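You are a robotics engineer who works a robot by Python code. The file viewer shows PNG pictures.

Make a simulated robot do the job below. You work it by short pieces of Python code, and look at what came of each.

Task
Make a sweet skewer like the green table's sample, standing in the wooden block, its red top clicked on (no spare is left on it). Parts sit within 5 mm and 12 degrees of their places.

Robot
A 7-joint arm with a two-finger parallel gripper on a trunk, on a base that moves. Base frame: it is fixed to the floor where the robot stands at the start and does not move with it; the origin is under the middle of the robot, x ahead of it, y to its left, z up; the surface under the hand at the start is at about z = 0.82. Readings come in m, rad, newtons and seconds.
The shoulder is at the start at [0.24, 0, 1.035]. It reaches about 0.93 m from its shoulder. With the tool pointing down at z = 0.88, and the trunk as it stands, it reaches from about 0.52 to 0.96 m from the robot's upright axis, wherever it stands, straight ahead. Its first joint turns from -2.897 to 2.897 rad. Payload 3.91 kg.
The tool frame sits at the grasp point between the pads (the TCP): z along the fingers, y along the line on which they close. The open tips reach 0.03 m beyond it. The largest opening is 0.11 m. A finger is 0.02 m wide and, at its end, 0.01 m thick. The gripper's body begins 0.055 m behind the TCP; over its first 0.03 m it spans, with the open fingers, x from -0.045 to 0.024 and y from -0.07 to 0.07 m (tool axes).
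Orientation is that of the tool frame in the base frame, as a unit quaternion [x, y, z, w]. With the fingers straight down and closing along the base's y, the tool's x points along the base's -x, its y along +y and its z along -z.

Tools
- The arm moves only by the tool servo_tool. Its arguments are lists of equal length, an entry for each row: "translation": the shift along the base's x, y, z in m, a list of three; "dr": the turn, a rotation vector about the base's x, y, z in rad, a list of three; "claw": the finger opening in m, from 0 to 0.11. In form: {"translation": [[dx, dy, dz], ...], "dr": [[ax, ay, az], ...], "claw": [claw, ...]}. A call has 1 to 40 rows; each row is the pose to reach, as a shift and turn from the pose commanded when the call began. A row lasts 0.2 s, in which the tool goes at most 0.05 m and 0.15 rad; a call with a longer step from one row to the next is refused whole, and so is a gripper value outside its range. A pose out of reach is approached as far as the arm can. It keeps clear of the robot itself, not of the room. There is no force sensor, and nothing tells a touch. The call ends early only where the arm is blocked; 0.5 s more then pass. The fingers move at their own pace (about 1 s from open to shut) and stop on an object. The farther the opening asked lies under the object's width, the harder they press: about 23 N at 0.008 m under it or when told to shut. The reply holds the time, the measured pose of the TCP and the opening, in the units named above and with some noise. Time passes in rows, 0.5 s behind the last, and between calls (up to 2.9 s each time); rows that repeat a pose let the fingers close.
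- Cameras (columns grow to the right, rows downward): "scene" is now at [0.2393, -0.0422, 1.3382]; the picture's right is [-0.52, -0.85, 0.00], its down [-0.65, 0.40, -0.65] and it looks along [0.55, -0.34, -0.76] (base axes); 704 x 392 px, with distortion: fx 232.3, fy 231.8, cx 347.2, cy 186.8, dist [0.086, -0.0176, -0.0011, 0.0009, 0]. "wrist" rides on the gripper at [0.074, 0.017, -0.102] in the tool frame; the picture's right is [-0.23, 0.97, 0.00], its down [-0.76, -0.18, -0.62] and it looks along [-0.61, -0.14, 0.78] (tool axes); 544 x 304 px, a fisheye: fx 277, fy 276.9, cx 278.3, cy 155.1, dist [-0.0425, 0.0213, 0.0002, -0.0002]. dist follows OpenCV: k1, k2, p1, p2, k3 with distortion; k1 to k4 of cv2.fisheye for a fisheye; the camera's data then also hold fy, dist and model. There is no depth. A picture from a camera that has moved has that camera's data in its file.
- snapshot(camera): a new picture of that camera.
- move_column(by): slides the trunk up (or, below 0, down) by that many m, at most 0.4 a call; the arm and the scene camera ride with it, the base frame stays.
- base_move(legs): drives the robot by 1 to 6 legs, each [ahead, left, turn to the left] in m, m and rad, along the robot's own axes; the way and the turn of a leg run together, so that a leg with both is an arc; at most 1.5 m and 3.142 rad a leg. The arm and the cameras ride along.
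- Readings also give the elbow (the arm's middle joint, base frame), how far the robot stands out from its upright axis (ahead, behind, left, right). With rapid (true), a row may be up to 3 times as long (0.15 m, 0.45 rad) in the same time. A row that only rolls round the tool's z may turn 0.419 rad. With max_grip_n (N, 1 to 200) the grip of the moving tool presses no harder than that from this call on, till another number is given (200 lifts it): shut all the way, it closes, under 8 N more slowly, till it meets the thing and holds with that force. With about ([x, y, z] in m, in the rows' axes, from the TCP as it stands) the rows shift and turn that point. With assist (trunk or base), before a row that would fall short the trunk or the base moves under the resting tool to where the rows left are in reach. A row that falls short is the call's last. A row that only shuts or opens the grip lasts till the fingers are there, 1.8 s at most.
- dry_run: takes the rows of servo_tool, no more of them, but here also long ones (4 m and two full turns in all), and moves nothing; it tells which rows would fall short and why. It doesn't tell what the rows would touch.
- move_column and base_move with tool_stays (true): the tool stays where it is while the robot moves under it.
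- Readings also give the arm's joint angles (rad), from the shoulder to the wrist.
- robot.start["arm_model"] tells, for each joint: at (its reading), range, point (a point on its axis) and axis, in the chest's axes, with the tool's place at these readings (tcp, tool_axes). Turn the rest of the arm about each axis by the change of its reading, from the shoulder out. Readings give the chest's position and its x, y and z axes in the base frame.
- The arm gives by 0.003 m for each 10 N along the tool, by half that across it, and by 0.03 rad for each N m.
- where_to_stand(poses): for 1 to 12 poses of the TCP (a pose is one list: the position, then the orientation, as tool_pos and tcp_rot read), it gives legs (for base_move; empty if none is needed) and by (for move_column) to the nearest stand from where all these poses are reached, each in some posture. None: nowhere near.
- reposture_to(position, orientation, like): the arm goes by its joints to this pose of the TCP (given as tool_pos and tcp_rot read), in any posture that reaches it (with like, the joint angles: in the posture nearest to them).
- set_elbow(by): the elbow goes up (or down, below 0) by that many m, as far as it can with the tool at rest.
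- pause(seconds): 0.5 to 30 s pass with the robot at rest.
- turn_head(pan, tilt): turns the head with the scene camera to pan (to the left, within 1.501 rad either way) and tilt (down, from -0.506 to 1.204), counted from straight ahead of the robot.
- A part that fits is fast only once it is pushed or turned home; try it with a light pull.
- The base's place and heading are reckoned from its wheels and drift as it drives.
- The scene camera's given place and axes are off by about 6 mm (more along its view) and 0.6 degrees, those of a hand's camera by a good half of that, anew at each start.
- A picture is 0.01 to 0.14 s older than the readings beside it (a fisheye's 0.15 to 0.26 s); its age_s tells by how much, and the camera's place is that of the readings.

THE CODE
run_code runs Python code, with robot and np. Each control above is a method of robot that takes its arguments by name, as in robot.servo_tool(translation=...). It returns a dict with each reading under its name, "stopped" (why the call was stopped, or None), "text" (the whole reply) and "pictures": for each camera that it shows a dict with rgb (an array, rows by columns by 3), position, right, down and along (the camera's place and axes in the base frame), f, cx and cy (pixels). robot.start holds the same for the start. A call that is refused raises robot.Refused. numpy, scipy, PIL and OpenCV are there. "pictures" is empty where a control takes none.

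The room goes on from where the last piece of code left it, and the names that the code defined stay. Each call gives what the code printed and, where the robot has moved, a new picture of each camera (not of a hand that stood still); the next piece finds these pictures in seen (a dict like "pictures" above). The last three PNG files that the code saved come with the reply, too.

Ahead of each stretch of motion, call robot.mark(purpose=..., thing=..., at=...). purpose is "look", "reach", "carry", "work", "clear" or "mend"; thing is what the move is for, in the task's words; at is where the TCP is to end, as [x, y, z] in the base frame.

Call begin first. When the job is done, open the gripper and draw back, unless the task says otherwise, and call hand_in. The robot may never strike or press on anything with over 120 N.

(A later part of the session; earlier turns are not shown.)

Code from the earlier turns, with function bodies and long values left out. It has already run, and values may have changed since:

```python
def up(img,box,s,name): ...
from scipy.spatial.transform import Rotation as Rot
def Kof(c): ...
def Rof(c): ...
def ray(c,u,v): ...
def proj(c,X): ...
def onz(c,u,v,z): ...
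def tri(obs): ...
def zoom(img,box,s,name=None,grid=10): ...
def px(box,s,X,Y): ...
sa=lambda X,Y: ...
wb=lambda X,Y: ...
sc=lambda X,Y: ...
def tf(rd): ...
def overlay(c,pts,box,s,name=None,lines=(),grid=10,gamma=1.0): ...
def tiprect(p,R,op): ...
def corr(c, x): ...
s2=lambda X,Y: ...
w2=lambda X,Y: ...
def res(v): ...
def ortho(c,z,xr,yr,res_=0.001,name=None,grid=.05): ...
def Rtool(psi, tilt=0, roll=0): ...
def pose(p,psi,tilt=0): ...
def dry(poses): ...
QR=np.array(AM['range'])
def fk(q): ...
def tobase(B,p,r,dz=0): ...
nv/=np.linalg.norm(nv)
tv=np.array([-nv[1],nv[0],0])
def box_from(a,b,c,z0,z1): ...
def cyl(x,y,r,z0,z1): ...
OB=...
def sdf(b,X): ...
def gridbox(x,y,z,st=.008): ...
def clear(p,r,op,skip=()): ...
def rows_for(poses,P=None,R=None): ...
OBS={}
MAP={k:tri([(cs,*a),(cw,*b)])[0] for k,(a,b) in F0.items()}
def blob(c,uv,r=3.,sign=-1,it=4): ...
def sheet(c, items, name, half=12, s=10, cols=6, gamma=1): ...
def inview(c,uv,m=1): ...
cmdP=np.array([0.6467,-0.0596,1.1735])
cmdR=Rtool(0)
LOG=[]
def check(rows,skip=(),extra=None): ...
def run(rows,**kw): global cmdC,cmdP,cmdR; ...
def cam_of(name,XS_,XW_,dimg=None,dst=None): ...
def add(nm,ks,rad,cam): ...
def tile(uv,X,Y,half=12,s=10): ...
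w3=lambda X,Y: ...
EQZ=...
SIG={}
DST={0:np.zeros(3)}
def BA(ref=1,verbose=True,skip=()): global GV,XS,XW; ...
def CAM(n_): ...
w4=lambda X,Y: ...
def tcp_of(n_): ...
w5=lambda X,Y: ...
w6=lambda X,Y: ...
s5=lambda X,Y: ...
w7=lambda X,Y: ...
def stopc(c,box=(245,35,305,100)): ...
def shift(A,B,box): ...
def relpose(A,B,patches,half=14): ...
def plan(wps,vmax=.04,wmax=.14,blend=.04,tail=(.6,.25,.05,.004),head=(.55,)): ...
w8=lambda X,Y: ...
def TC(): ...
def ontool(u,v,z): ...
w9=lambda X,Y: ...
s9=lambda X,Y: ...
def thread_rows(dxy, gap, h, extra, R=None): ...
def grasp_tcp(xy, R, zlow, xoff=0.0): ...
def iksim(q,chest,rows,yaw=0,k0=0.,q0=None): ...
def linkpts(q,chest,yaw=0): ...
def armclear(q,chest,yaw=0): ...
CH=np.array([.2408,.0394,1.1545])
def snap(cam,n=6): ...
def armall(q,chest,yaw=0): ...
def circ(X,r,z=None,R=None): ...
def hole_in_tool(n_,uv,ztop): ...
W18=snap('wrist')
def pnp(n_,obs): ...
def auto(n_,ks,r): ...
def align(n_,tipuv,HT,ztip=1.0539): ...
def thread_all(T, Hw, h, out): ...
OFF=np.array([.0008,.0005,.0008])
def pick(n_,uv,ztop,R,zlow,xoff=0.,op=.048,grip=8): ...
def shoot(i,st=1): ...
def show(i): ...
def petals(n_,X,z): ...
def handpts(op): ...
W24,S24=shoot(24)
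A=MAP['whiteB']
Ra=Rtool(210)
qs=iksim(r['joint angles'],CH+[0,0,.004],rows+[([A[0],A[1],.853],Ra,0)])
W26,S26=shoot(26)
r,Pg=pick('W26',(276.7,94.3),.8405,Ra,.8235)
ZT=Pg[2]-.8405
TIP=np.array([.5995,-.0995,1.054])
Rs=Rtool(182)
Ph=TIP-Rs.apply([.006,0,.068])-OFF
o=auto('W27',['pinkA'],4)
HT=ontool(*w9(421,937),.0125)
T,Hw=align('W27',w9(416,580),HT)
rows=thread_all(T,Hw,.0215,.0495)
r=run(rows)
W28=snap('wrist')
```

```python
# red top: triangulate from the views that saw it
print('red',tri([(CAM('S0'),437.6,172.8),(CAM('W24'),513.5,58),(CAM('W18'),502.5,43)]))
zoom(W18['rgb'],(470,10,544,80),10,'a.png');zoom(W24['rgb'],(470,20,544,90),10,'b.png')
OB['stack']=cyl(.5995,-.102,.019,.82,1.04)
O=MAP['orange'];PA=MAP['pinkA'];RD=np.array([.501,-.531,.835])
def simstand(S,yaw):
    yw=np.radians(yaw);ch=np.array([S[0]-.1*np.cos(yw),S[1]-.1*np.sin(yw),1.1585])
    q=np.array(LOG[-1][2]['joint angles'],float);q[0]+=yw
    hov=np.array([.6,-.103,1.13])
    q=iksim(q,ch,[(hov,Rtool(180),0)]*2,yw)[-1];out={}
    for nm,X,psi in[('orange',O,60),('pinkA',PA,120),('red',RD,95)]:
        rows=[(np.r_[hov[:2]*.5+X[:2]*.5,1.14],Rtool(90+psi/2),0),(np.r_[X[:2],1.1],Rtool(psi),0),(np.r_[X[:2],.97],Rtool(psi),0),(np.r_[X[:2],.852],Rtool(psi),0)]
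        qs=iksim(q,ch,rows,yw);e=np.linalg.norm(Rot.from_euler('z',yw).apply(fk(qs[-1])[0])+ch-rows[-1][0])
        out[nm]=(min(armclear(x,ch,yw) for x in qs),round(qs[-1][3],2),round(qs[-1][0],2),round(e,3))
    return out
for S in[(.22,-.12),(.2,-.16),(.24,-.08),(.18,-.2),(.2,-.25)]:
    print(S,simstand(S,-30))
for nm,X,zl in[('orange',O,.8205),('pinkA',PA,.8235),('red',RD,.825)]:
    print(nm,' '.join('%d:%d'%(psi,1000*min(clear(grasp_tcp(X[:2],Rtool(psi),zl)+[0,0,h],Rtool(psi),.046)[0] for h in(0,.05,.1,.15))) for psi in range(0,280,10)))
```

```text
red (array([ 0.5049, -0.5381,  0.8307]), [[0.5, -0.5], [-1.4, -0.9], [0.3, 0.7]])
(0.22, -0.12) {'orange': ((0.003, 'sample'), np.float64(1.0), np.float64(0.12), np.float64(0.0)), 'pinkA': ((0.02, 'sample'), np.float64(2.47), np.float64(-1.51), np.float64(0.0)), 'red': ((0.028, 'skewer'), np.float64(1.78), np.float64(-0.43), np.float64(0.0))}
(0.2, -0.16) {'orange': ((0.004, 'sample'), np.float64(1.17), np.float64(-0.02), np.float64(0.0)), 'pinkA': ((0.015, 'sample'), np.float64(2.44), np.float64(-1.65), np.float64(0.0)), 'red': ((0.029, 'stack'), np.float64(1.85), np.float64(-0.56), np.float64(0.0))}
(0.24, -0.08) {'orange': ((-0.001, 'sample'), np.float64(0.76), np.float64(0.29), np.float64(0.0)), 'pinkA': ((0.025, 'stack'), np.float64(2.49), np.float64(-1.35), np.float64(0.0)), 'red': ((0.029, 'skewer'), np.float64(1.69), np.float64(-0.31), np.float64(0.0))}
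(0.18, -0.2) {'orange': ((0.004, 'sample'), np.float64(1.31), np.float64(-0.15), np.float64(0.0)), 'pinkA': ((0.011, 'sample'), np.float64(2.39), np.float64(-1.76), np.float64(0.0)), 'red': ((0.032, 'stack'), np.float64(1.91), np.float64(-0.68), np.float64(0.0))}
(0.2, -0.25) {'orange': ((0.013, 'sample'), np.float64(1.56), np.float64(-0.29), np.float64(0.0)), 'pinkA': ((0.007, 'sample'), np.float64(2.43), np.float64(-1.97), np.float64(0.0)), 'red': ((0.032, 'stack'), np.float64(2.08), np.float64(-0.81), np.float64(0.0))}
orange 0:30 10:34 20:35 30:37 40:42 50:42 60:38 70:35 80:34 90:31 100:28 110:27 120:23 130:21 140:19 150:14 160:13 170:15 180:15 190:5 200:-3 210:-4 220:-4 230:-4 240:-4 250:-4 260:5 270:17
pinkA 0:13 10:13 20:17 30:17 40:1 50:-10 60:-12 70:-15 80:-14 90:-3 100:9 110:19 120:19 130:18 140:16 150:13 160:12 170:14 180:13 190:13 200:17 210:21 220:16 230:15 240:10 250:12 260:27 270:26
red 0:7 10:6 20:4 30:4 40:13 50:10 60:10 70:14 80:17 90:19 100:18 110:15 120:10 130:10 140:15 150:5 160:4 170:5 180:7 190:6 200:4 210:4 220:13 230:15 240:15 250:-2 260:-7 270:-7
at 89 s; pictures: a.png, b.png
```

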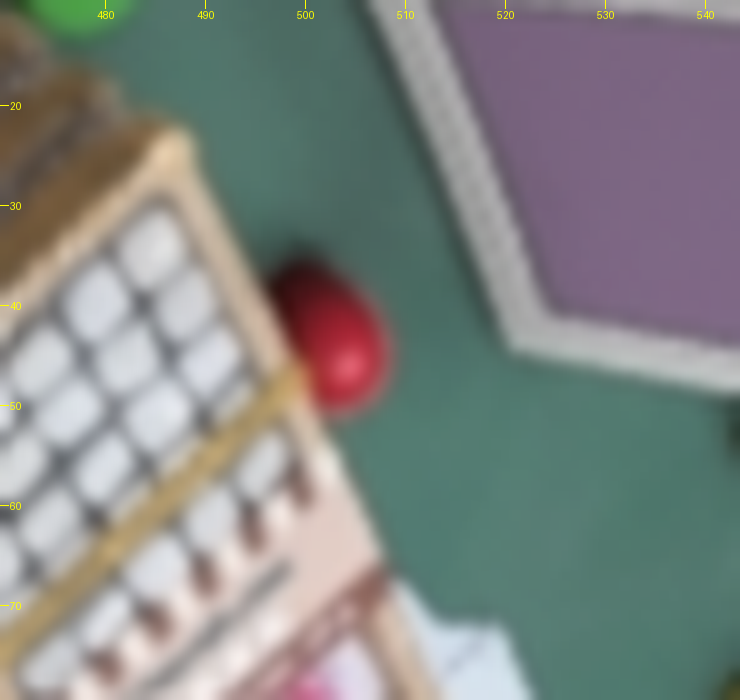

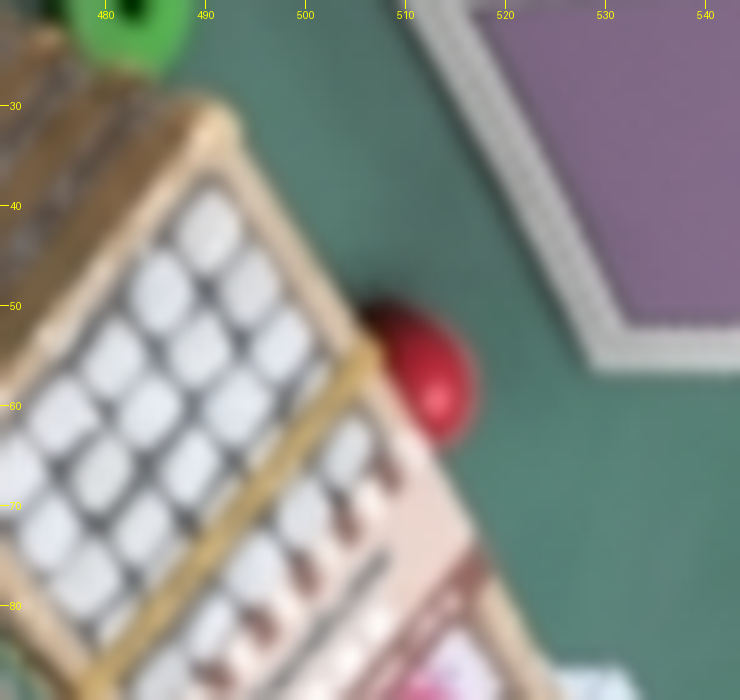

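```python
def swivel(q,dz):
    q=np.array(q,float);x0,R0_,pts,_=fk(q);z0=pts[3][2]
    for i in range(400):
        x,R,pts,axs=fk(q);J=np.r_[np.cross(axs,x-pts).T,axs.T]
        if pts[3][2]>=z0+dz: break
        n_=np.linalg.svd(J)[2][-1]
        if fk(q+.001*n_)[2][3][2]<pts[3][2]: n_=-n_
        q2=q+.01*n_+np.linalg.pinv(J)@np.r_[x0-x,Rot.from_matrix(R0_@R.T).as_rotvec()]
        if (q2>QR[:,1]-.03).any() or (q2<QR[:,0]+.03).any(): break
        q=q2
    return q
RD=np.array([.503,-.535,.835])
def simstand(S,yaw,up,hz=1.10):
    yw=np.radians(yaw);ch=np.array([S[0]-.1*np.cos(yw),S[1]-.1*np.sin(yw),1.1585])
    q=np.array(LOG[-1][2]['joint angles'],float);q[0]+=yw
    hov=np.array([.6,-.103,hz])
    q=iksim(q,ch,[(hov,Rtool(180),0)]*2,yw)[-1];q=swivel(q,up);print(S,yaw,up,'q',q.round(2),'base',(np.array(S)-.24*np.array([np.cos(yw),np.sin(yw)])).round(3))
    q2=iksim(q,ch,[([.6,-.103,1.122],Rtool(150),0)],yw)[-1];print('   hover',q2.round(2))
    for nm,X,psi in[('orange',O,55),('pinkA',PA,115),('red',RD,92)]:
        rows=[(np.r_[hov[:2]*.5+X[:2]*.5,1.12],Rtool(90+psi/2),0),(np.r_[X[:2],1.08],Rtool(psi),0),(np.r_[X[:2],.97],Rtool(psi),0),(np.r_[X[:2],.852],Rtool(psi),0)]
        qs=iksim(q,ch,rows,yw);e=np.linalg.norm(Rot.from_euler('z',yw).apply(fk(qs[-1])[0])+ch-rows[-1][0])
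        print('  ',nm,armall(qs[-1],ch,yw),qs[-1].round(2),round(e,3))
for S in[(.22,-.12),(.2,-.16),(.18,-.12)]:
    for up in(.06,.1): simstand(S,-35,up)
```

```text
(0.22, -0.12) -35 0.06 q [-1.82  1.99  1.36  2.14  1.11  1.51 -0.96] base [0.023 0.018]
   hover [-1.8   1.92  1.28  2.11  1.12  1.63 -0.46]
   orange {'card': 0.031, 'wall': 0.049, 'sample': 0.014} [0.04 1.52 1.79 1.   1.49 1.35 0.53] 0.0
   pinkA {'sample': 0.022, 'skewer': 0.045, 'stack': 0.038} [-1.53  1.62  1.95  2.47  1.84  1.3  -0.45] 0.0
   red {'stackB': 0.072, 'sample': 0.074, 'skewer': 0.062, 'stack': 0.067} [-0.48  1.65  1.89  1.76  1.56  1.24 -0.34] 0.0
(0.22, -0.12) -35 0.1 q [-1.85  2.12  1.42  2.14  1.03  1.39 -0.89] base [0.023 0.018]
   hover [-1.84  2.04  1.33  2.11  1.05  1.52 -0.41]
   orange {'card': 0.031, 'wall': 0.049, 'sample': 0.021} [0.05 1.55 1.86 1.   1.43 1.32 0.54] 0.0
   pinkA {'sample': 0.023, 'skewer': 0.046, 'stack': 0.04} [-1.47  1.75  2.01  2.47  1.81  1.16 -0.49] 0.0
   red {'stackB': 0.074} [-0.45  1.72  1.97  1.76  1.49  1.16 -0.34] 0.0
(0.2, -0.16) -35 0.06 q [-1.87  1.97  1.39  2.06  1.14  1.53 -0.84] base [ 0.003 -0.022]
   hover [-1.85  1.91  1.31  2.04  1.15  1.64 -0.33]
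   orange {'card': 0.031, 'wall': 0.048, 'sample': 0.022} [-0.1   1.53  1.8   1.17  1.52  1.34  0.5 ] 0.0
   pinkA {'sample': 0.017, 'skewer': 0.057, 'stack': 0.043} [-1.67  1.59  1.93  2.44  1.84  1.33 -0.27] 0.0
   red {'stackB': 0.072, 'sample': 0.068, 'skewer': 0.063, 'stack': 0.067} [-0.6   1.65  1.89  1.84  1.58  1.24 -0.3 ] 0.0
(0.2, -0.16) -35 0.1 q [-1.89  2.1   1.46  2.06  1.05  1.41 -0.77] base [ 0.003 -0.022]
   hover [-1.88  2.03  1.37  2.04  1.08  1.53 -0.28]
   orange {'card': 0.031, 'wall': 0.048, 'sample': 0.031} [-0.09  1.57  1.87  1.17  1.45  1.3   0.5 ] 0.0
   pinkA {'sample': 0.018, 'skewer': 0.057, 'stack': 0.044} [-1.62  1.72  1.99  2.44  1.8   1.19 -0.31] 0.0
   red {'stackB': 0.074, 'sample': 0.077} [-0.57  1.73  1.97  1.84  1.51  1.15 -0.3 ] 0.0
(0.18, -0.12) -35 0.06 q [-1.74  2.    1.43  2.01  1.13  1.51 -0.9 ] base [-0.017  0.018]
   hover [-1.72  1.94  1.34  1.98  1.14  1.62 -0.4 ]
   orange {'card': 0.029, 'wall': 0.051, 'sample': 0.006} [0.05 1.5  1.77 0.87 1.49 1.37 0.65] 0.0
   pinkA {'sample': 0.019, 'skewer': 0.053, 'stack': 0.044} [-1.51  1.62  1.92  2.36  1.79  1.29 -0.35] 0.0
   red {'stackB': 0.071, 'sample': 0.053, 'skewer': 0.062, 'stack': 0.063} [-0.51  1.62  1.87  1.67  1.55  1.26 -0.23] 0.0
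(0.18, -0.12) -35 0.1 q [-1.75  2.13  1.51  2.01  1.03  1.39 -0.84] base [-0.017  0.018]
   hover [-1.75  2.06  1.41  1.98  1.06  1.51 -0.34]
   orange {'card': 0.029, 'wall': 0.051, 'sample': 0.011} [0.06 1.53 1.84 0.87 1.42 1.34 0.66] 0.0
   pinkA {'sample': 0.02, 'skewer': 0.054, 'stack': 0.046} [-1.45  1.75  1.99  2.36  1.74  1.15 -0.38] 0.0
   red {'stackB': 0.073, 'sample': 0.062} [-0.48  1.69  1.95  1.67  1.48  1.18 -0.22] 0.0
at 89 s; pictures: none, as the robot has not moved
```

```python
robot.mark(purpose='clear',thing='second white sweet',at=[0.597,-0.103,1.14])
r=run([(cmdP,cmdR,.05)])
rows=plan([(cmdP+[0,0,.075],cmdR,.05),(cmdP+[0,-.005,.125],Rtool(172),.05)],tail=(.5,),blend=.01)
print(check(rows))
r=run(rows)
robot.mark(purpose='reach',thing='orange ring sweet',at=[0.492,-0.719,0.851])
B1=np.array(r['robot x, y, heading']);P_before=cmdP.copy();R_before=cmdR
r=robot.base_move(legs=[[-0.0745,-0.0576,-0.611]]);print(r['text']);rb=r
r=robot.turn_head(pan=0.15,tilt=0.866);print(r['text'])
W29,S29=shoot(29,2)
overlay(CAM('S29'),[MAP[k] for k in('orange','pinkA','b1','b2','b3','tcorner','sblk','sblk2','yellowB','hbase')],(0,0,704,392),2,'a.png',grid=50)
overlay(CAM('W29'),[MAP[k] for k in('orange','pinkA','b1','b2','b3','tcorner','sblk','sblk2','yellowB','hbase')],(0,0,544,304),3,'b.png',grid=50)
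```

```text
t 89.5 stopped None pos [ 0.5969 -0.1014  1.0161] err mm [-0.2  1.4 -0.8] rot err [ 0.004  -0.0019 -0.0029] open 0.0496 
  q [-0.775, 1.838, 1.431, 2.482, 1.297, 1.449, -1.74] elbow [0.6112, 0.2578, 1.261] trunk [-0.674, 0.008]
(5, 'min clearance', (0.005, 'stack'), 'row', 0, 'every row is in reach')
t 91.0 stopped None pos [ 0.5973 -0.1053  1.142 ] err mm [0.2 2.5 0.1] rot err [ 0.0021  0.0019 -0.0026] open 0.0496 
  q [-0.777, 1.906, 1.08, 2.325, 0.99, 1.672, -1.52] elbow [0.5991, 0.2529, 1.2907] trunk [-0.674, 0.008]
clock: 93.4
tool_pos: [0.3368, -0.3962, 1.1424]
tcp_rot: [0.93, -0.366, -0.001, -0.001]
opening: 0.0496
joint angles: [-0.775, 1.908, 1.08, 2.325, 0.99, 1.672, -1.52]
elbow: [0.5455, -0.104, 1.2926]
trunk travel left (down, up): [-0.673, 0.01]
robot x, y, heading: [0.0112, 0.0042, -0.611]
stands out: [0.594, 0.34, 0.34, 0.34]
chest position: [0.1274, -0.0731, 1.1586]
chest axes: [[0.8207, -0.5713, 0.0002], [0.5713, 0.8207, 0.0], [-0.0001, 0.0001, 1.0]]
head pan, tilt: [-0.546, 0.866]
clock: 94.9
tool_pos: [0.3368, -0.3964, 1.1423]
tcp_rot: [0.93, -0.366, -0.001, -0.001]
opening: 0.0496
joint angles: [-0.775, 1.908, 1.08, 2.325, 0.99, 1.672, -1.52]
elbow: [0.5455, -0.104, 1.2926]
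trunk travel left (down, up): [-0.673, 0.01]
robot x, y, heading: [0.0111, 0.0043, -0.613]
stands out: [0.595, 0.34, 0.34, 0.34]
chest position: [0.1274, -0.0733, 1.1586]
chest axes: [[0.8206, -0.5715, 0.0], [0.5715, 0.8206, 0.0], [0.0, 0.0, 1.0]]
head pan, tilt: [0.148, 0.866]
at 95 s; pictures: scene, wrist, a.png, b.png
```

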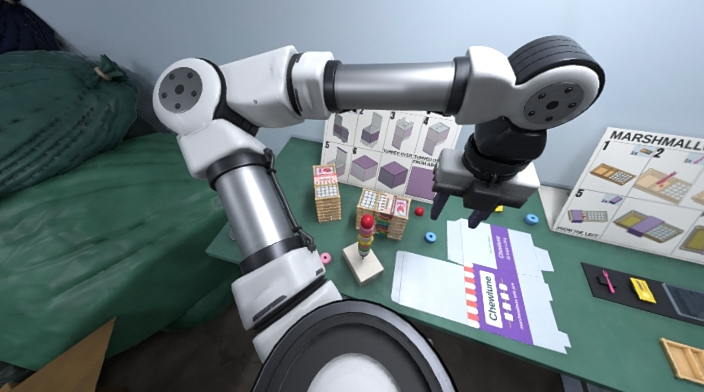

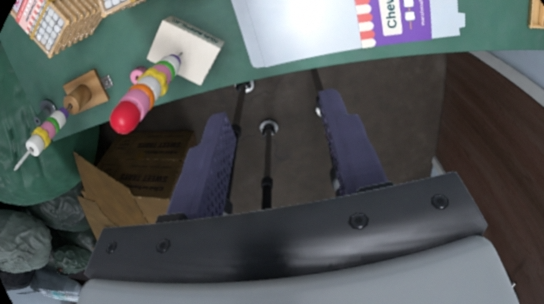

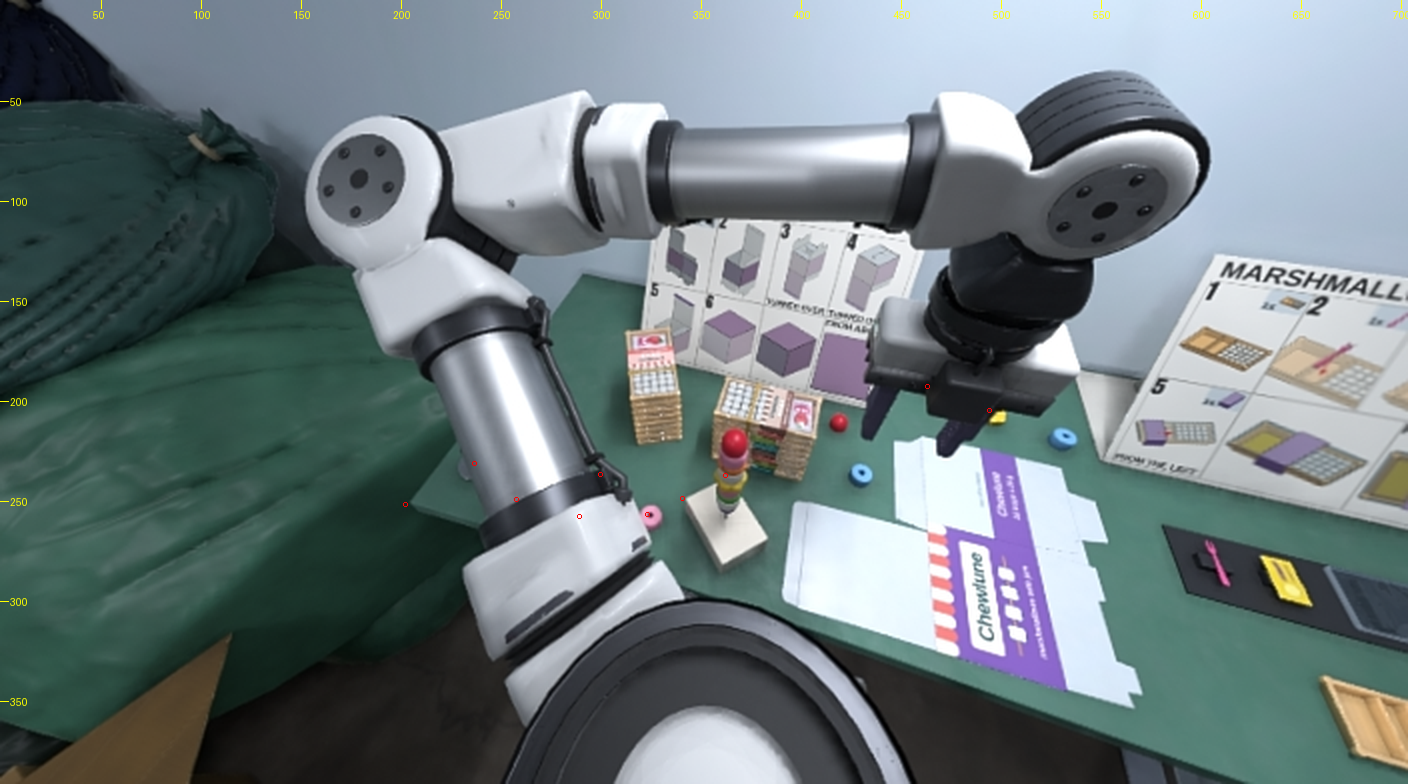

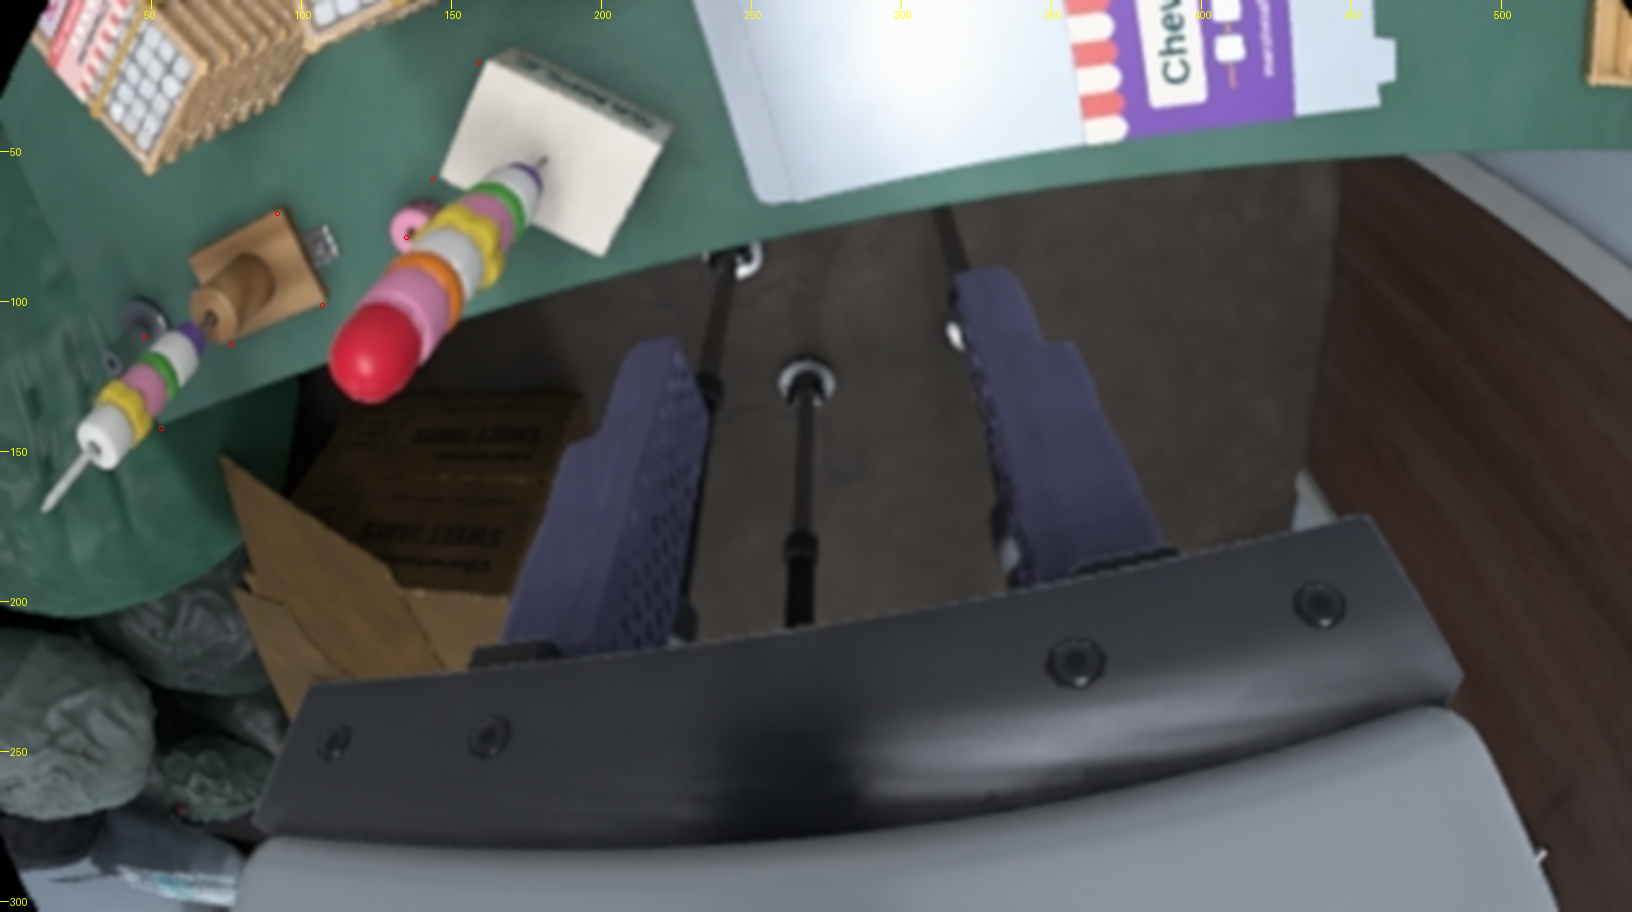

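```python
zoom(S29['rgb'],(310,180,450,295),9,'a.png')
zoom(W29['rgb'],(0,0,240,180),6,'b.png')
```

```text
at 95 s; pictures: a.png, b.png
```

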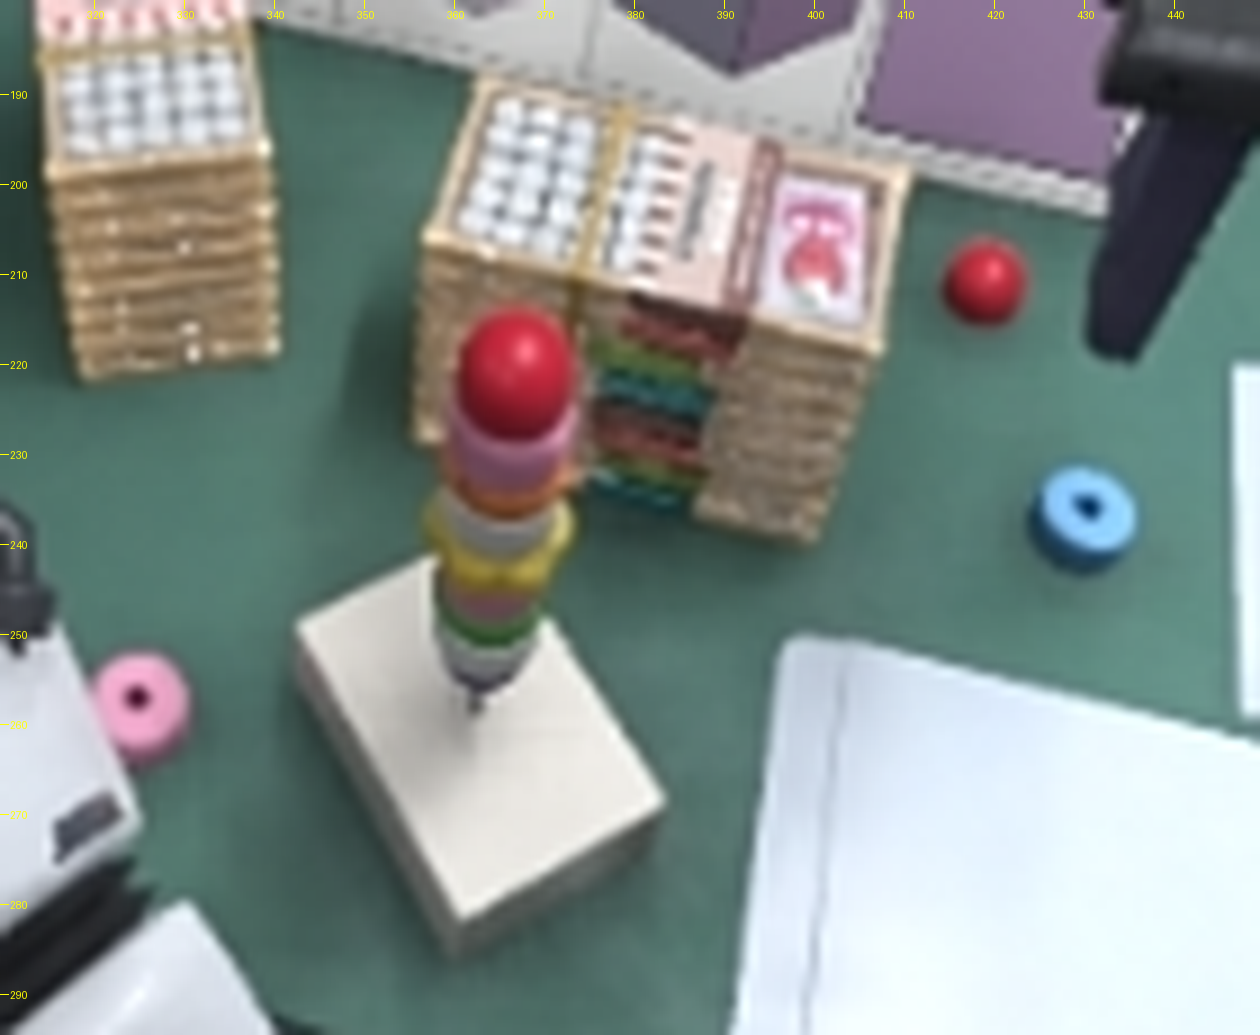

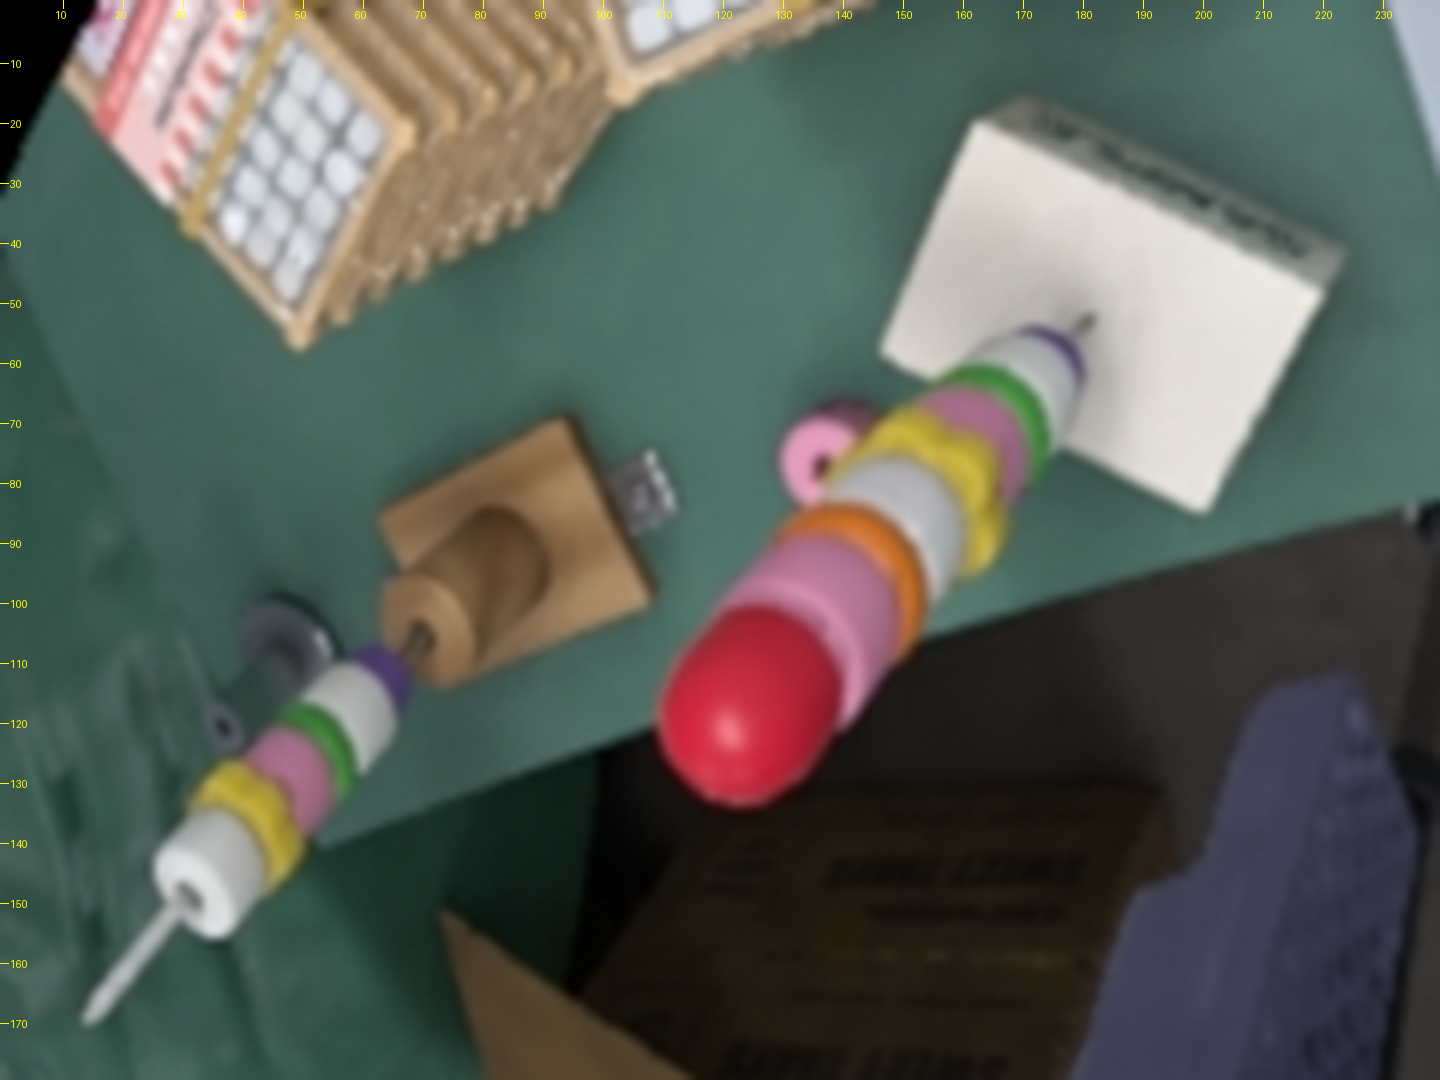

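```python
sA=lambda X,Y:px((310,180),9,X,Y); wA=lambda X,Y:px((0,0),6,X,Y); s0b=lambda X,Y:px((360,150),11,X,Y)
OBS['pinkA']['S29']=sA(138,697);OBS['sblk2']['S29']=sA(295,626);OBS['stackA1']['S29']=sA(52,172);OBS['stackB1']['S29']=sA(882,350)
OBS['pinkA']['W29']=wA(822,466);OBS['sblk2']['W29']=wA(879,352);OBS['sblk']['W29']=wA(977,120);OBS['b3']['W29']=wA(563,417);OBS['b2']['W29']=wA(652,600);OBS['tcorner']['W29']=wA(321,848);OBS['stackA1']['W29']=wA(299,341);OBS['hole']['W29']=wA(419,641)
def newpt(k,obs,sig=.4):
    OBS[k]=obs;SIG[k]=sig;MAP[k]=tri([(CAM(n_),*uv) for n_,uv in obs.items()])[0]
newpt('sblk3',{'S0':s0b(575,894),'S29':sA(667,800),'W29':wA(1324,293)})
newpt('sblk4',{'S0':s0b(324,1061),'S29':sA(459,922),'W29':wA(1204,515),'W4':w6(1192,442)})
newpt('blue',{'S0':sc(319,548),'S29':sA(1088,507)})
newpt('stackB3',{'S0':s0b(182,165),'S29':sA(430,235),'W29':wA(625,97),'W4':w6(1432,233)},.7)
newpt('stackB2',{'S0':s0b(815,50),'S29':sA(908,178)},.7)
newpt('stackB4',{'S29':sA(487,83),'W18':px((470,10),10,176,140),'W24':px((470,20),10,216,112)},.7)
newpt('redc',{'S0':s0b(860,250),'S29':sA(987,277),'W18':px((470,10),10,335,355),'W24':px((470,20),10,425,385)},.8)
newpt('stop_s',{'S0':s0b(447,182),'S29':sA(517,366),'W29':wA(742,722),'W0':px((40,0),10,240,240)},1.)
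EQZ+=[('sblk','sblk3',.0004),('sblk','sblk4',.0004),('stackB1','stackB2',.001),('stackB1','stackB3',.001),('stackB1','stackB4',.001),('blue','pinkA',.001)]
OBS['pinkA']['W18']=auto('W18',['pinkA'],4)['pinkA'];OBS['b2']['W18']=w9(465,196)
OBS['pinkA']['W24']=auto('W24',['pinkA'],4)['pinkA']
for k,u in dict(b1=w9(135,157),b2=w9(550,386),b3=w9(735,127)).items(): OBS[k]['W24']=u
OLD={k:v.copy() for k,v in MAP.items()}
BA(ref=2,verbose=False,skip=('tip','stoptop','holdertop','foot4','stop4','screwR'))
for k in('hole','pinkA','orange','redc','stop_s','stackB1','stackB2','stackB3','stackB4','tip2','tcorner'):print(k,MAP[k],((MAP[k]-OLD[k])*1000).round(1),{n_:(proj(CAM(n_),MAP[k])[0]-OBS[k][n_]).round(1).tolist() for n_ in OBS[k] if '29' in n_ or k in('redc','stop_s')})
print(tcp_of('W29')[0], tcp_of('W29')[1].as_quat())
```

```text
cost 63.6 XS [ 0.0038 -0.0013  0.002  -0.0033  0.0161  0.014 ] XW [ 0.0016 -0.002   0.0021  0.0004  0.0023  0.0099] sd [0.0003 0.0006 0.0008 0.0016 0.0017 0.0015] G [ 0.0223 -0.0622  0.0459  0.0252  0.009   0.0299] stands {0: array([-0.0009,  0.0002, -0.0087]), 1: array([-0.0002,  0.    , -0.0097])}
hole [ 0.5987 -0.1079  0.8788] [-1.9 -4.5  0.4] {'W29': [0.4, -1.0]}
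pinkA [ 0.4919 -0.2022  0.8391] [-3.  -3.7 -0.4] {'S29': [-0.2, 0.0], 'W29': [0.2, 0.4]}
orange [ 0.4832 -0.7231  0.8279] [-8.8 -3.9 -0.7] {}
redc [ 0.4979 -0.5387  0.8338] [-5.2 -0.4  2.6] {'S0': [0.0, -0.4], 'S29': [0.2, -0.0], 'W18': [-0.2, -0.2], 'W24': [-0.1, 0.1]}
stop_s [ 0.434  -0.2882  1.0473] [-2.7 -1.4  1.5] {'S0': [0.4, -0.5], 'S29': [0.2, 0.1], 'W29': [-0.6, -0.3], 'W0': [0.2, -0.9]}
stackB1 [ 0.4431 -0.4237  0.9447] [-5.6 -2.2  0.4] {'S29': [0.2, -0.1]}
stackB2 [ 0.4896 -0.4683  0.9447] [-7.8  4.1  6.9] {'S29': [0.0, 0.0]}
stackB3 [ 0.5371 -0.3274  0.945 ] [-3.5 -1.8  1.6] {'S29': [0.2, 0.3], 'W29': [-0.6, -0.7]}
stackB4 [ 0.5845 -0.3732  0.9443] [-2.8  1.4  5.8] {'S29': [-0.3, -0.5]}
tip2 [ 0.5967 -0.1054  1.054 ] [-1.9 -4.7  0.1] {}
tcorner [0.6801 0.0892 0.8181] [ 0.2 -5.6 -0.5] {'W29': [-0.0, 0.1]}
[ 0.3373 -0.3969  1.1429] [ 0.9305 -0.3662 -0.0011 -0.001 ]
at 95 s; pictures: none, as the robot has not moved
```

```python
Rz=Rot.from_euler('z',DST[1][2]).as_matrix();pv=np.array([.1,.04,0]);T12=lambda X:pv+Rz@(np.array(X)-pv)+[DST[1][0],DST[1][1],0]
for k in OB: OB[k]=(T12(OB[k][0]),Rz@OB[k][1],OB[k][2])
nv=Rz@nv;tv=Rz@tv
B_=[MAP['stackB%d'%i][:2] for i in(1,3,2)];OB['stackB']=box_from(*B_,.82,.948);OB['stackB'][2][:2]+=.003
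OB['sample']=cyl(.434,-.288,.018,.82,1.065)
OB['sbase']=box_from(MAP['sblk2'][:2],MAP['sblk'][:2],MAP['sblk4'][:2],.82,.858)
YAW=-.6082;CH2=np.array([.1274,-.0732,1.1586])
Rd=Rot.from_euler('z',YAW-.0008)
cmdP=Rd.apply((P_before-[.2408,.0394,0]))+[CH2[0],CH2[1],0];cmdR=Rd*R_before;print(cmdP,cmdR.as_quat())
O=MAP['orange'];Ro=Rtool(55)
rows=plan([([.44,-.64,1.12],Rtool(75),.048),([O[0],O[1],1.03],Ro,.048)],blend=.04,tail=(.6,.25))
print(check(rows))
qs=iksim(r['joint angles'],CH2,rows,YAW);print([armclear(q,CH2,YAW) for q in qs],qs[-1].round(2))
for up in(.04,.06,.08):
    q=swivel(qs[-1],up);q2=iksim(q,CH2,[([O[0],O[1],z],Ro,0) for z in(.95,.89,.851)],YAW)[-1]
    q3=iksim(q2,CH2,[([O[0],O[1],1.05],Ro,0),([.5,-.45,1.13],Rtool(100),0),([.597,-.105,1.122],Rtool(150),0)],YAW)
    print(up,q.round(2),q2.round(2),armall(q2,CH2,YAW),'back',[x.round(2) for x in q3[1:]])
```

```text
[ 0.3354 -0.3978  1.1419] [-0.9308  0.3656  0.      0.    ]
(13, 'min clearance', (0.061, 'wall'), 'row', 12, 'every row is in reach')
[(0.151, 'skewer'), (0.145, 'skewer'), (0.142, 'skewer'), (0.139, 'sample'), (0.126, 'sample'), (0.114, 'sample'), (0.104, 'sample'), (0.095, 'sample'), (0.085, 'sample'), (0.074, 'sample'), (0.064, 'sample'), (0.055, 'wall'), (0.049, 'wall')] [-0.    1.66  1.49  1.06  1.53  1.68  0.51]
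0.04 [0.   1.8  1.73 1.06 1.3  1.55 0.53] [0.03 1.56 1.86 1.03 1.43 1.31 0.53] {'card': 0.032, 'wall': 0.049, 'sample': 0.023} back [array([-0.86,  2.1 ,  1.44,  1.94,  1.03,  1.49, -0.31]), array([-1.83,  2.02,  1.34,  2.09,  1.07,  1.53, -0.38])]
0.06 [0.02 1.87 1.85 1.06 1.18 1.48 0.56] [0.05 1.62 1.98 1.03 1.31 1.25 0.54] {'card': 0.031, 'wall': 0.05, 'sample': 0.039} back [array([-0.87,  2.16,  1.5 ,  1.94,  0.96,  1.42, -0.26]), array([-1.85,  2.09,  1.37,  2.09,  1.02,  1.47, -0.35])]
0.08 [0.05 1.94 1.99 1.06 1.04 1.41 0.59] [0.09 1.69 2.12 1.03 1.17 1.18 0.57] {'card': 0.031, 'wall': 0.05, 'sample': 0.057} back [array([-0.87,  2.16,  1.51,  1.94,  0.95,  1.41, -0.25]), array([-1.85,  2.1 ,  1.38,  2.09,  1.02,  1.47, -0.34])]
at 95 s; pictures: scene, wrist
```

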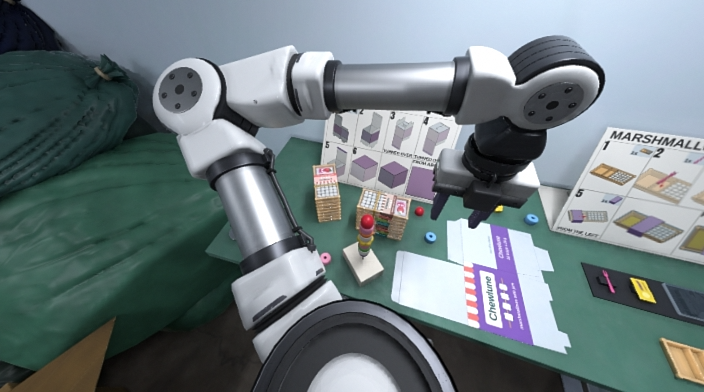

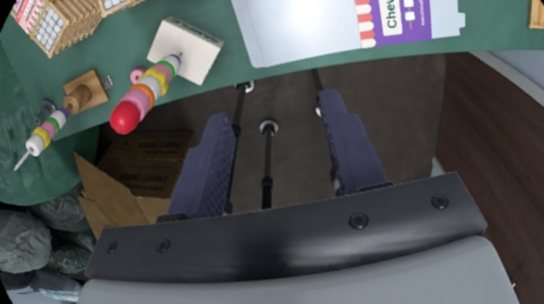

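```python
r=run(rows)
r=robot.set_elbow(by=0.07);print(r['text'])
W30,S30=shoot(30,2)
overlay(CAM('W30'),[MAP[k] for k in('orange','redc','stackB1','stackB2','stackB4','blue','stop_s')],(0,0,544,304),3,'a.png',grid=50)
q2=iksim(r['joint angles'],CH2,[([O[0],O[1],z],Ro,0) for z in(.95,.89,.851)],YAW)[-1];print(armall(q2,CH2,YAW),fk(q2)[2][3][2]+CH2[2])
```

```text
t 98.0 stopped None pos [ 0.4853 -0.7206  1.0278] err mm [ 2.1  2.5 -2.2] rot err [ 0.0037 -0.0071 -0.0013] open 0.0496 
  q [-0.005, 1.681, 1.534, 1.059, 1.499, 1.662, 0.517] elbow [0.4867, -0.3612, 1.2001] trunk [-0.673, 0.01]
clock: 99.3
tool_pos: [0.485, -0.7207, 1.0283]
tcp_rot: [-0.461, 0.887, -0.001, 0.002]
opening: 0.0496
joint angles: [0.038, 1.93, 1.972, 1.065, 1.063, 1.419, 0.586]
elbow: [0.4651, -0.3616, 1.2689]
trunk travel left (down, up): [-0.673, 0.01]
robot x, y, heading: [0.0111, 0.0043, -0.613]
stands out: [0.86, 0.34, 0.34, 0.428]
chest position: [0.128, -0.0726, 1.1562]
chest axes: [[0.8206, -0.5715, -0.0002], [0.5715, 0.8206, -0.0001], [0.0002, 0.0, 1.0]]
head pan, tilt: [0.148, 0.866]
{'card': 0.031, 'wall': 0.05, 'sample': 0.054} 1.1791236144854609
at 99 s; pictures: scene, wrist, a.png
```

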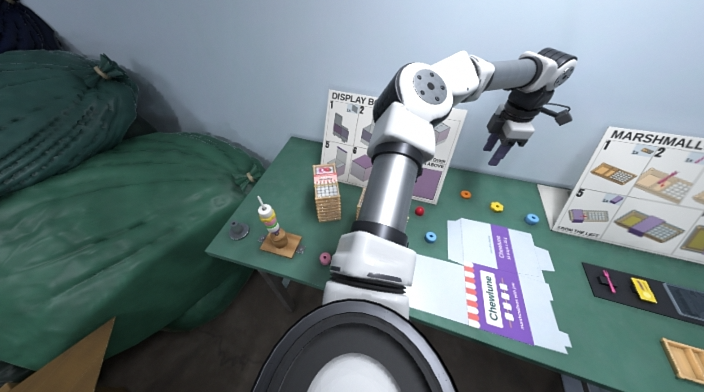

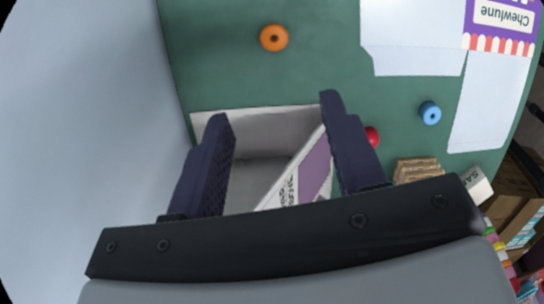

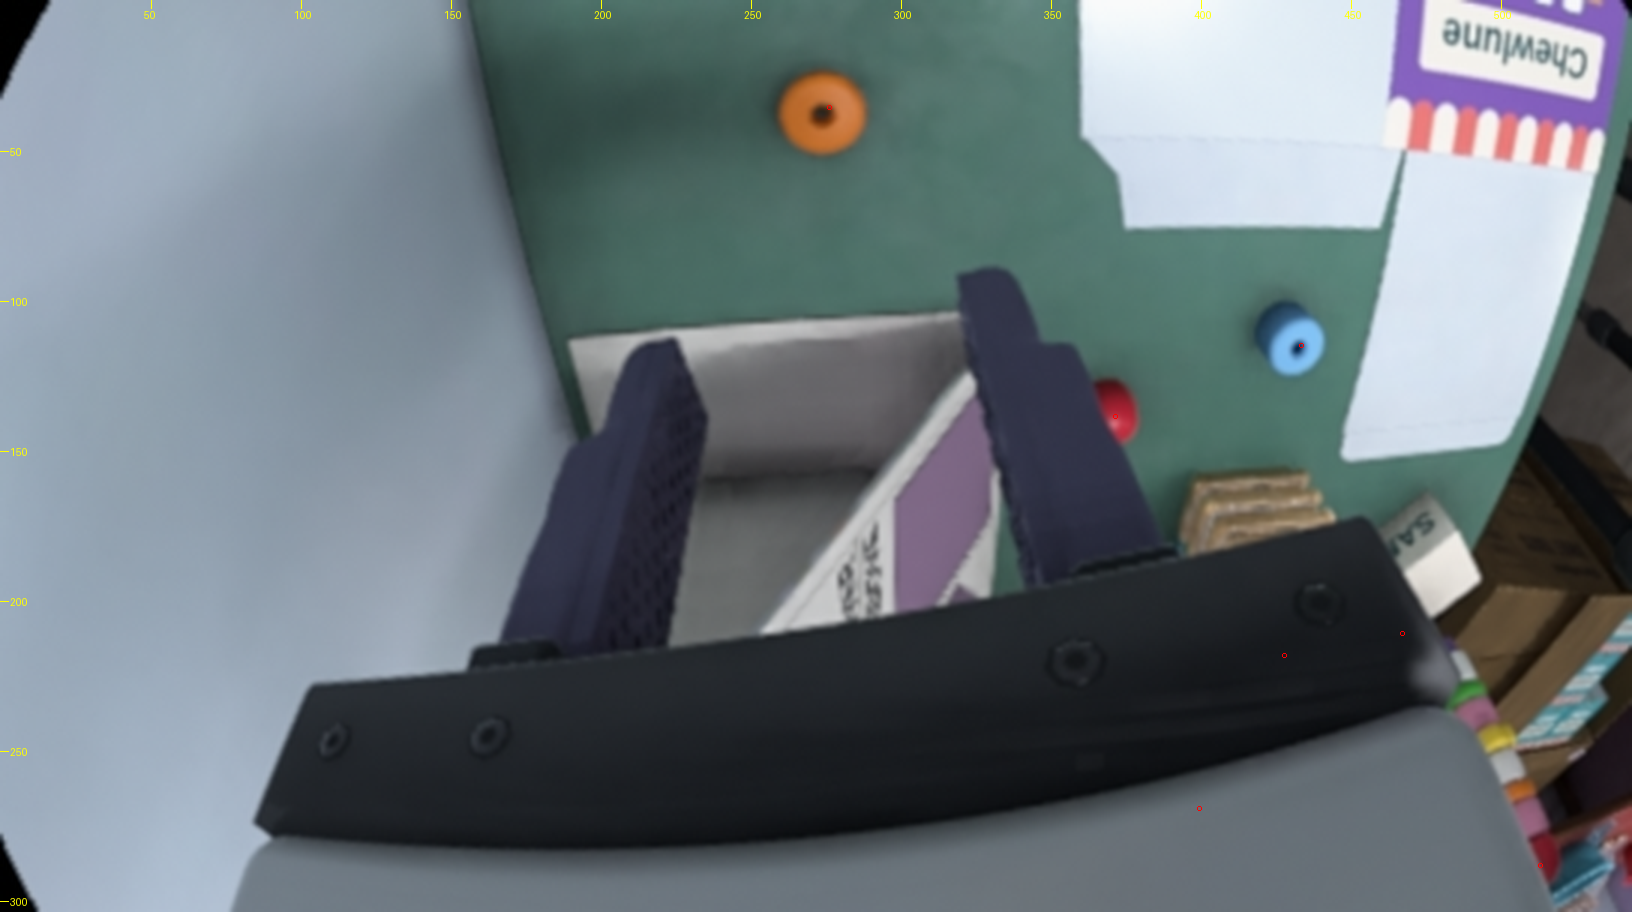

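```python
OFF=np.array([.0018,.002,-.001])
rows=plan([([O[0],O[1],.89]-OFF,Ro,.048)],vmax=.035)
print(check(rows))
r=run(rows)
W31,S31=shoot(31,2)
print(armall(r['joint angles'],np.array(r['chest position']),YAW))
overlay(CAM('W31'),[O],(235,50,315,130),10,'a.png',[circ(O,.016,.824),circ(O,.005)])
```

```text
(8, 'min clearance', (0.043, 'card'), 'row', 3, 'every row is in reach')
t 101.5 stopped None pos [ 0.4836 -0.7242  0.8907] err mm [ 2.2  0.9 -0.3] rot err [ 0.0028 -0.0053 -0.0013] open 0.0493 
  q [0.068, 1.744, 2.075, 1.066, 1.161, 1.232, 0.557] elbow [0.4704, -0.3773, 1.2] trunk [-0.673, 0.01]
{'card': 0.044, 'wall': 0.051, 'sample': 0.072}
at 102 s; pictures: scene, wrist, a.png
```

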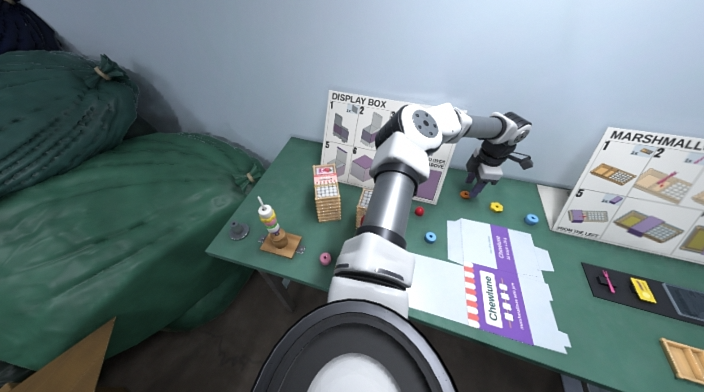

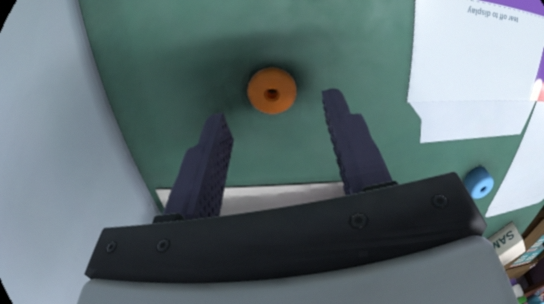

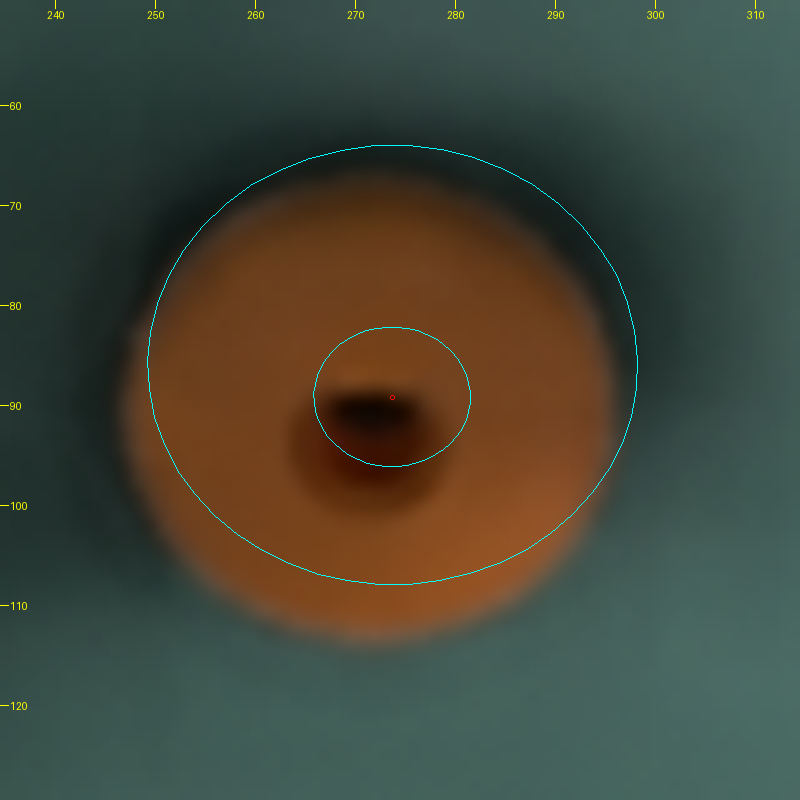

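```python
OBS['orange']['W31']=(271.3,94.5);OBS['orange']['W30']=w6(822,115);OBS['blue']['W30']=w6(1298,348)
OBS['blue']['W31']=blob(W31,(483,188),r=4)
add('S30',['orange','blue','pinkA'],2.3,CAM('S30'))
SK=('tip','stoptop','holdertop','foot4','stop4','screwR')
BA(ref=2,verbose=False,skip=SK)
for k in('orange','blue','redc','hole'):print(k,MAP[k],{n_:(proj(CAM(n_),MAP[k])[0]-OBS[k][n_]).round(1).tolist() for n_ in OBS[k] if n_[1:] in('29','30','31')})
print(tcp_of('W30')[0],tcp_of('W31')[0]-cmdP)
O=MAP['orange']
OFF[2]=-.0003
r,Pg=pick('W31',(271.3,94.5),O[2],Ro,O[2]-.0085)
W32,S32=shoot(32,2)
overlay(CAM('W32'),[O],(215,65,335,165),8,'a.png',[circ(O,.016,O[2]-.005),circ(O,.005)])
```

```text
cost 67.4 XS [ 0.0045 -0.0012  0.0019 -0.0025  0.0145  0.0119] XW [ 0.0014 -0.002   0.0017 -0.      0.0037  0.0089] sd [0.0003 0.0006 0.0008 0.0016 0.0015 0.0013] G [ 0.0226 -0.0625  0.0459  0.0252  0.009   0.0298] stands {0: array([-0.0012, -0.0002, -0.0062]), 1: array([-0.0007, -0.0002, -0.0072])}
orange [ 0.4863 -0.7228  0.8288] {'W31': [-0.0, -0.1], 'W30': [0.1, 0.0], 'S30': [-0.2, 0.0]}
blue [ 0.4102 -0.5053  0.8394] {'S29': [0.1, 0.1], 'W30': [-0.1, -0.0], 'W31': [-0.0, 0.1], 'S30': [0.0, 0.1]}
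redc [ 0.4996 -0.5385  0.8342] {'S29': [0.1, -0.1]}
hole [ 0.5987 -0.1071  0.879 ] {'W29': [0.5, -1.0]}
[ 0.4849 -0.7207  1.0286] [ 0.0015  0.0025 -0.0008]
part [ 0.4863 -0.7228  0.8288] grasp [ 0.4848 -0.7253  0.8508] (0.038, 'card')
t 104.4 stopped None pos [ 0.4876 -0.724   0.8512] err mm [2.8 1.3 0.4] rot err [ 0.0018 -0.0035 -0.0013] open 0.0311 
  q [0.084, 1.676, 2.096, 1.021, 1.189, 1.192, 0.572] elbow [0.4672, -0.384, 1.1766] trunk [-0.673, 0.01]
at 104 s; pictures: scene, wrist, a.png
```

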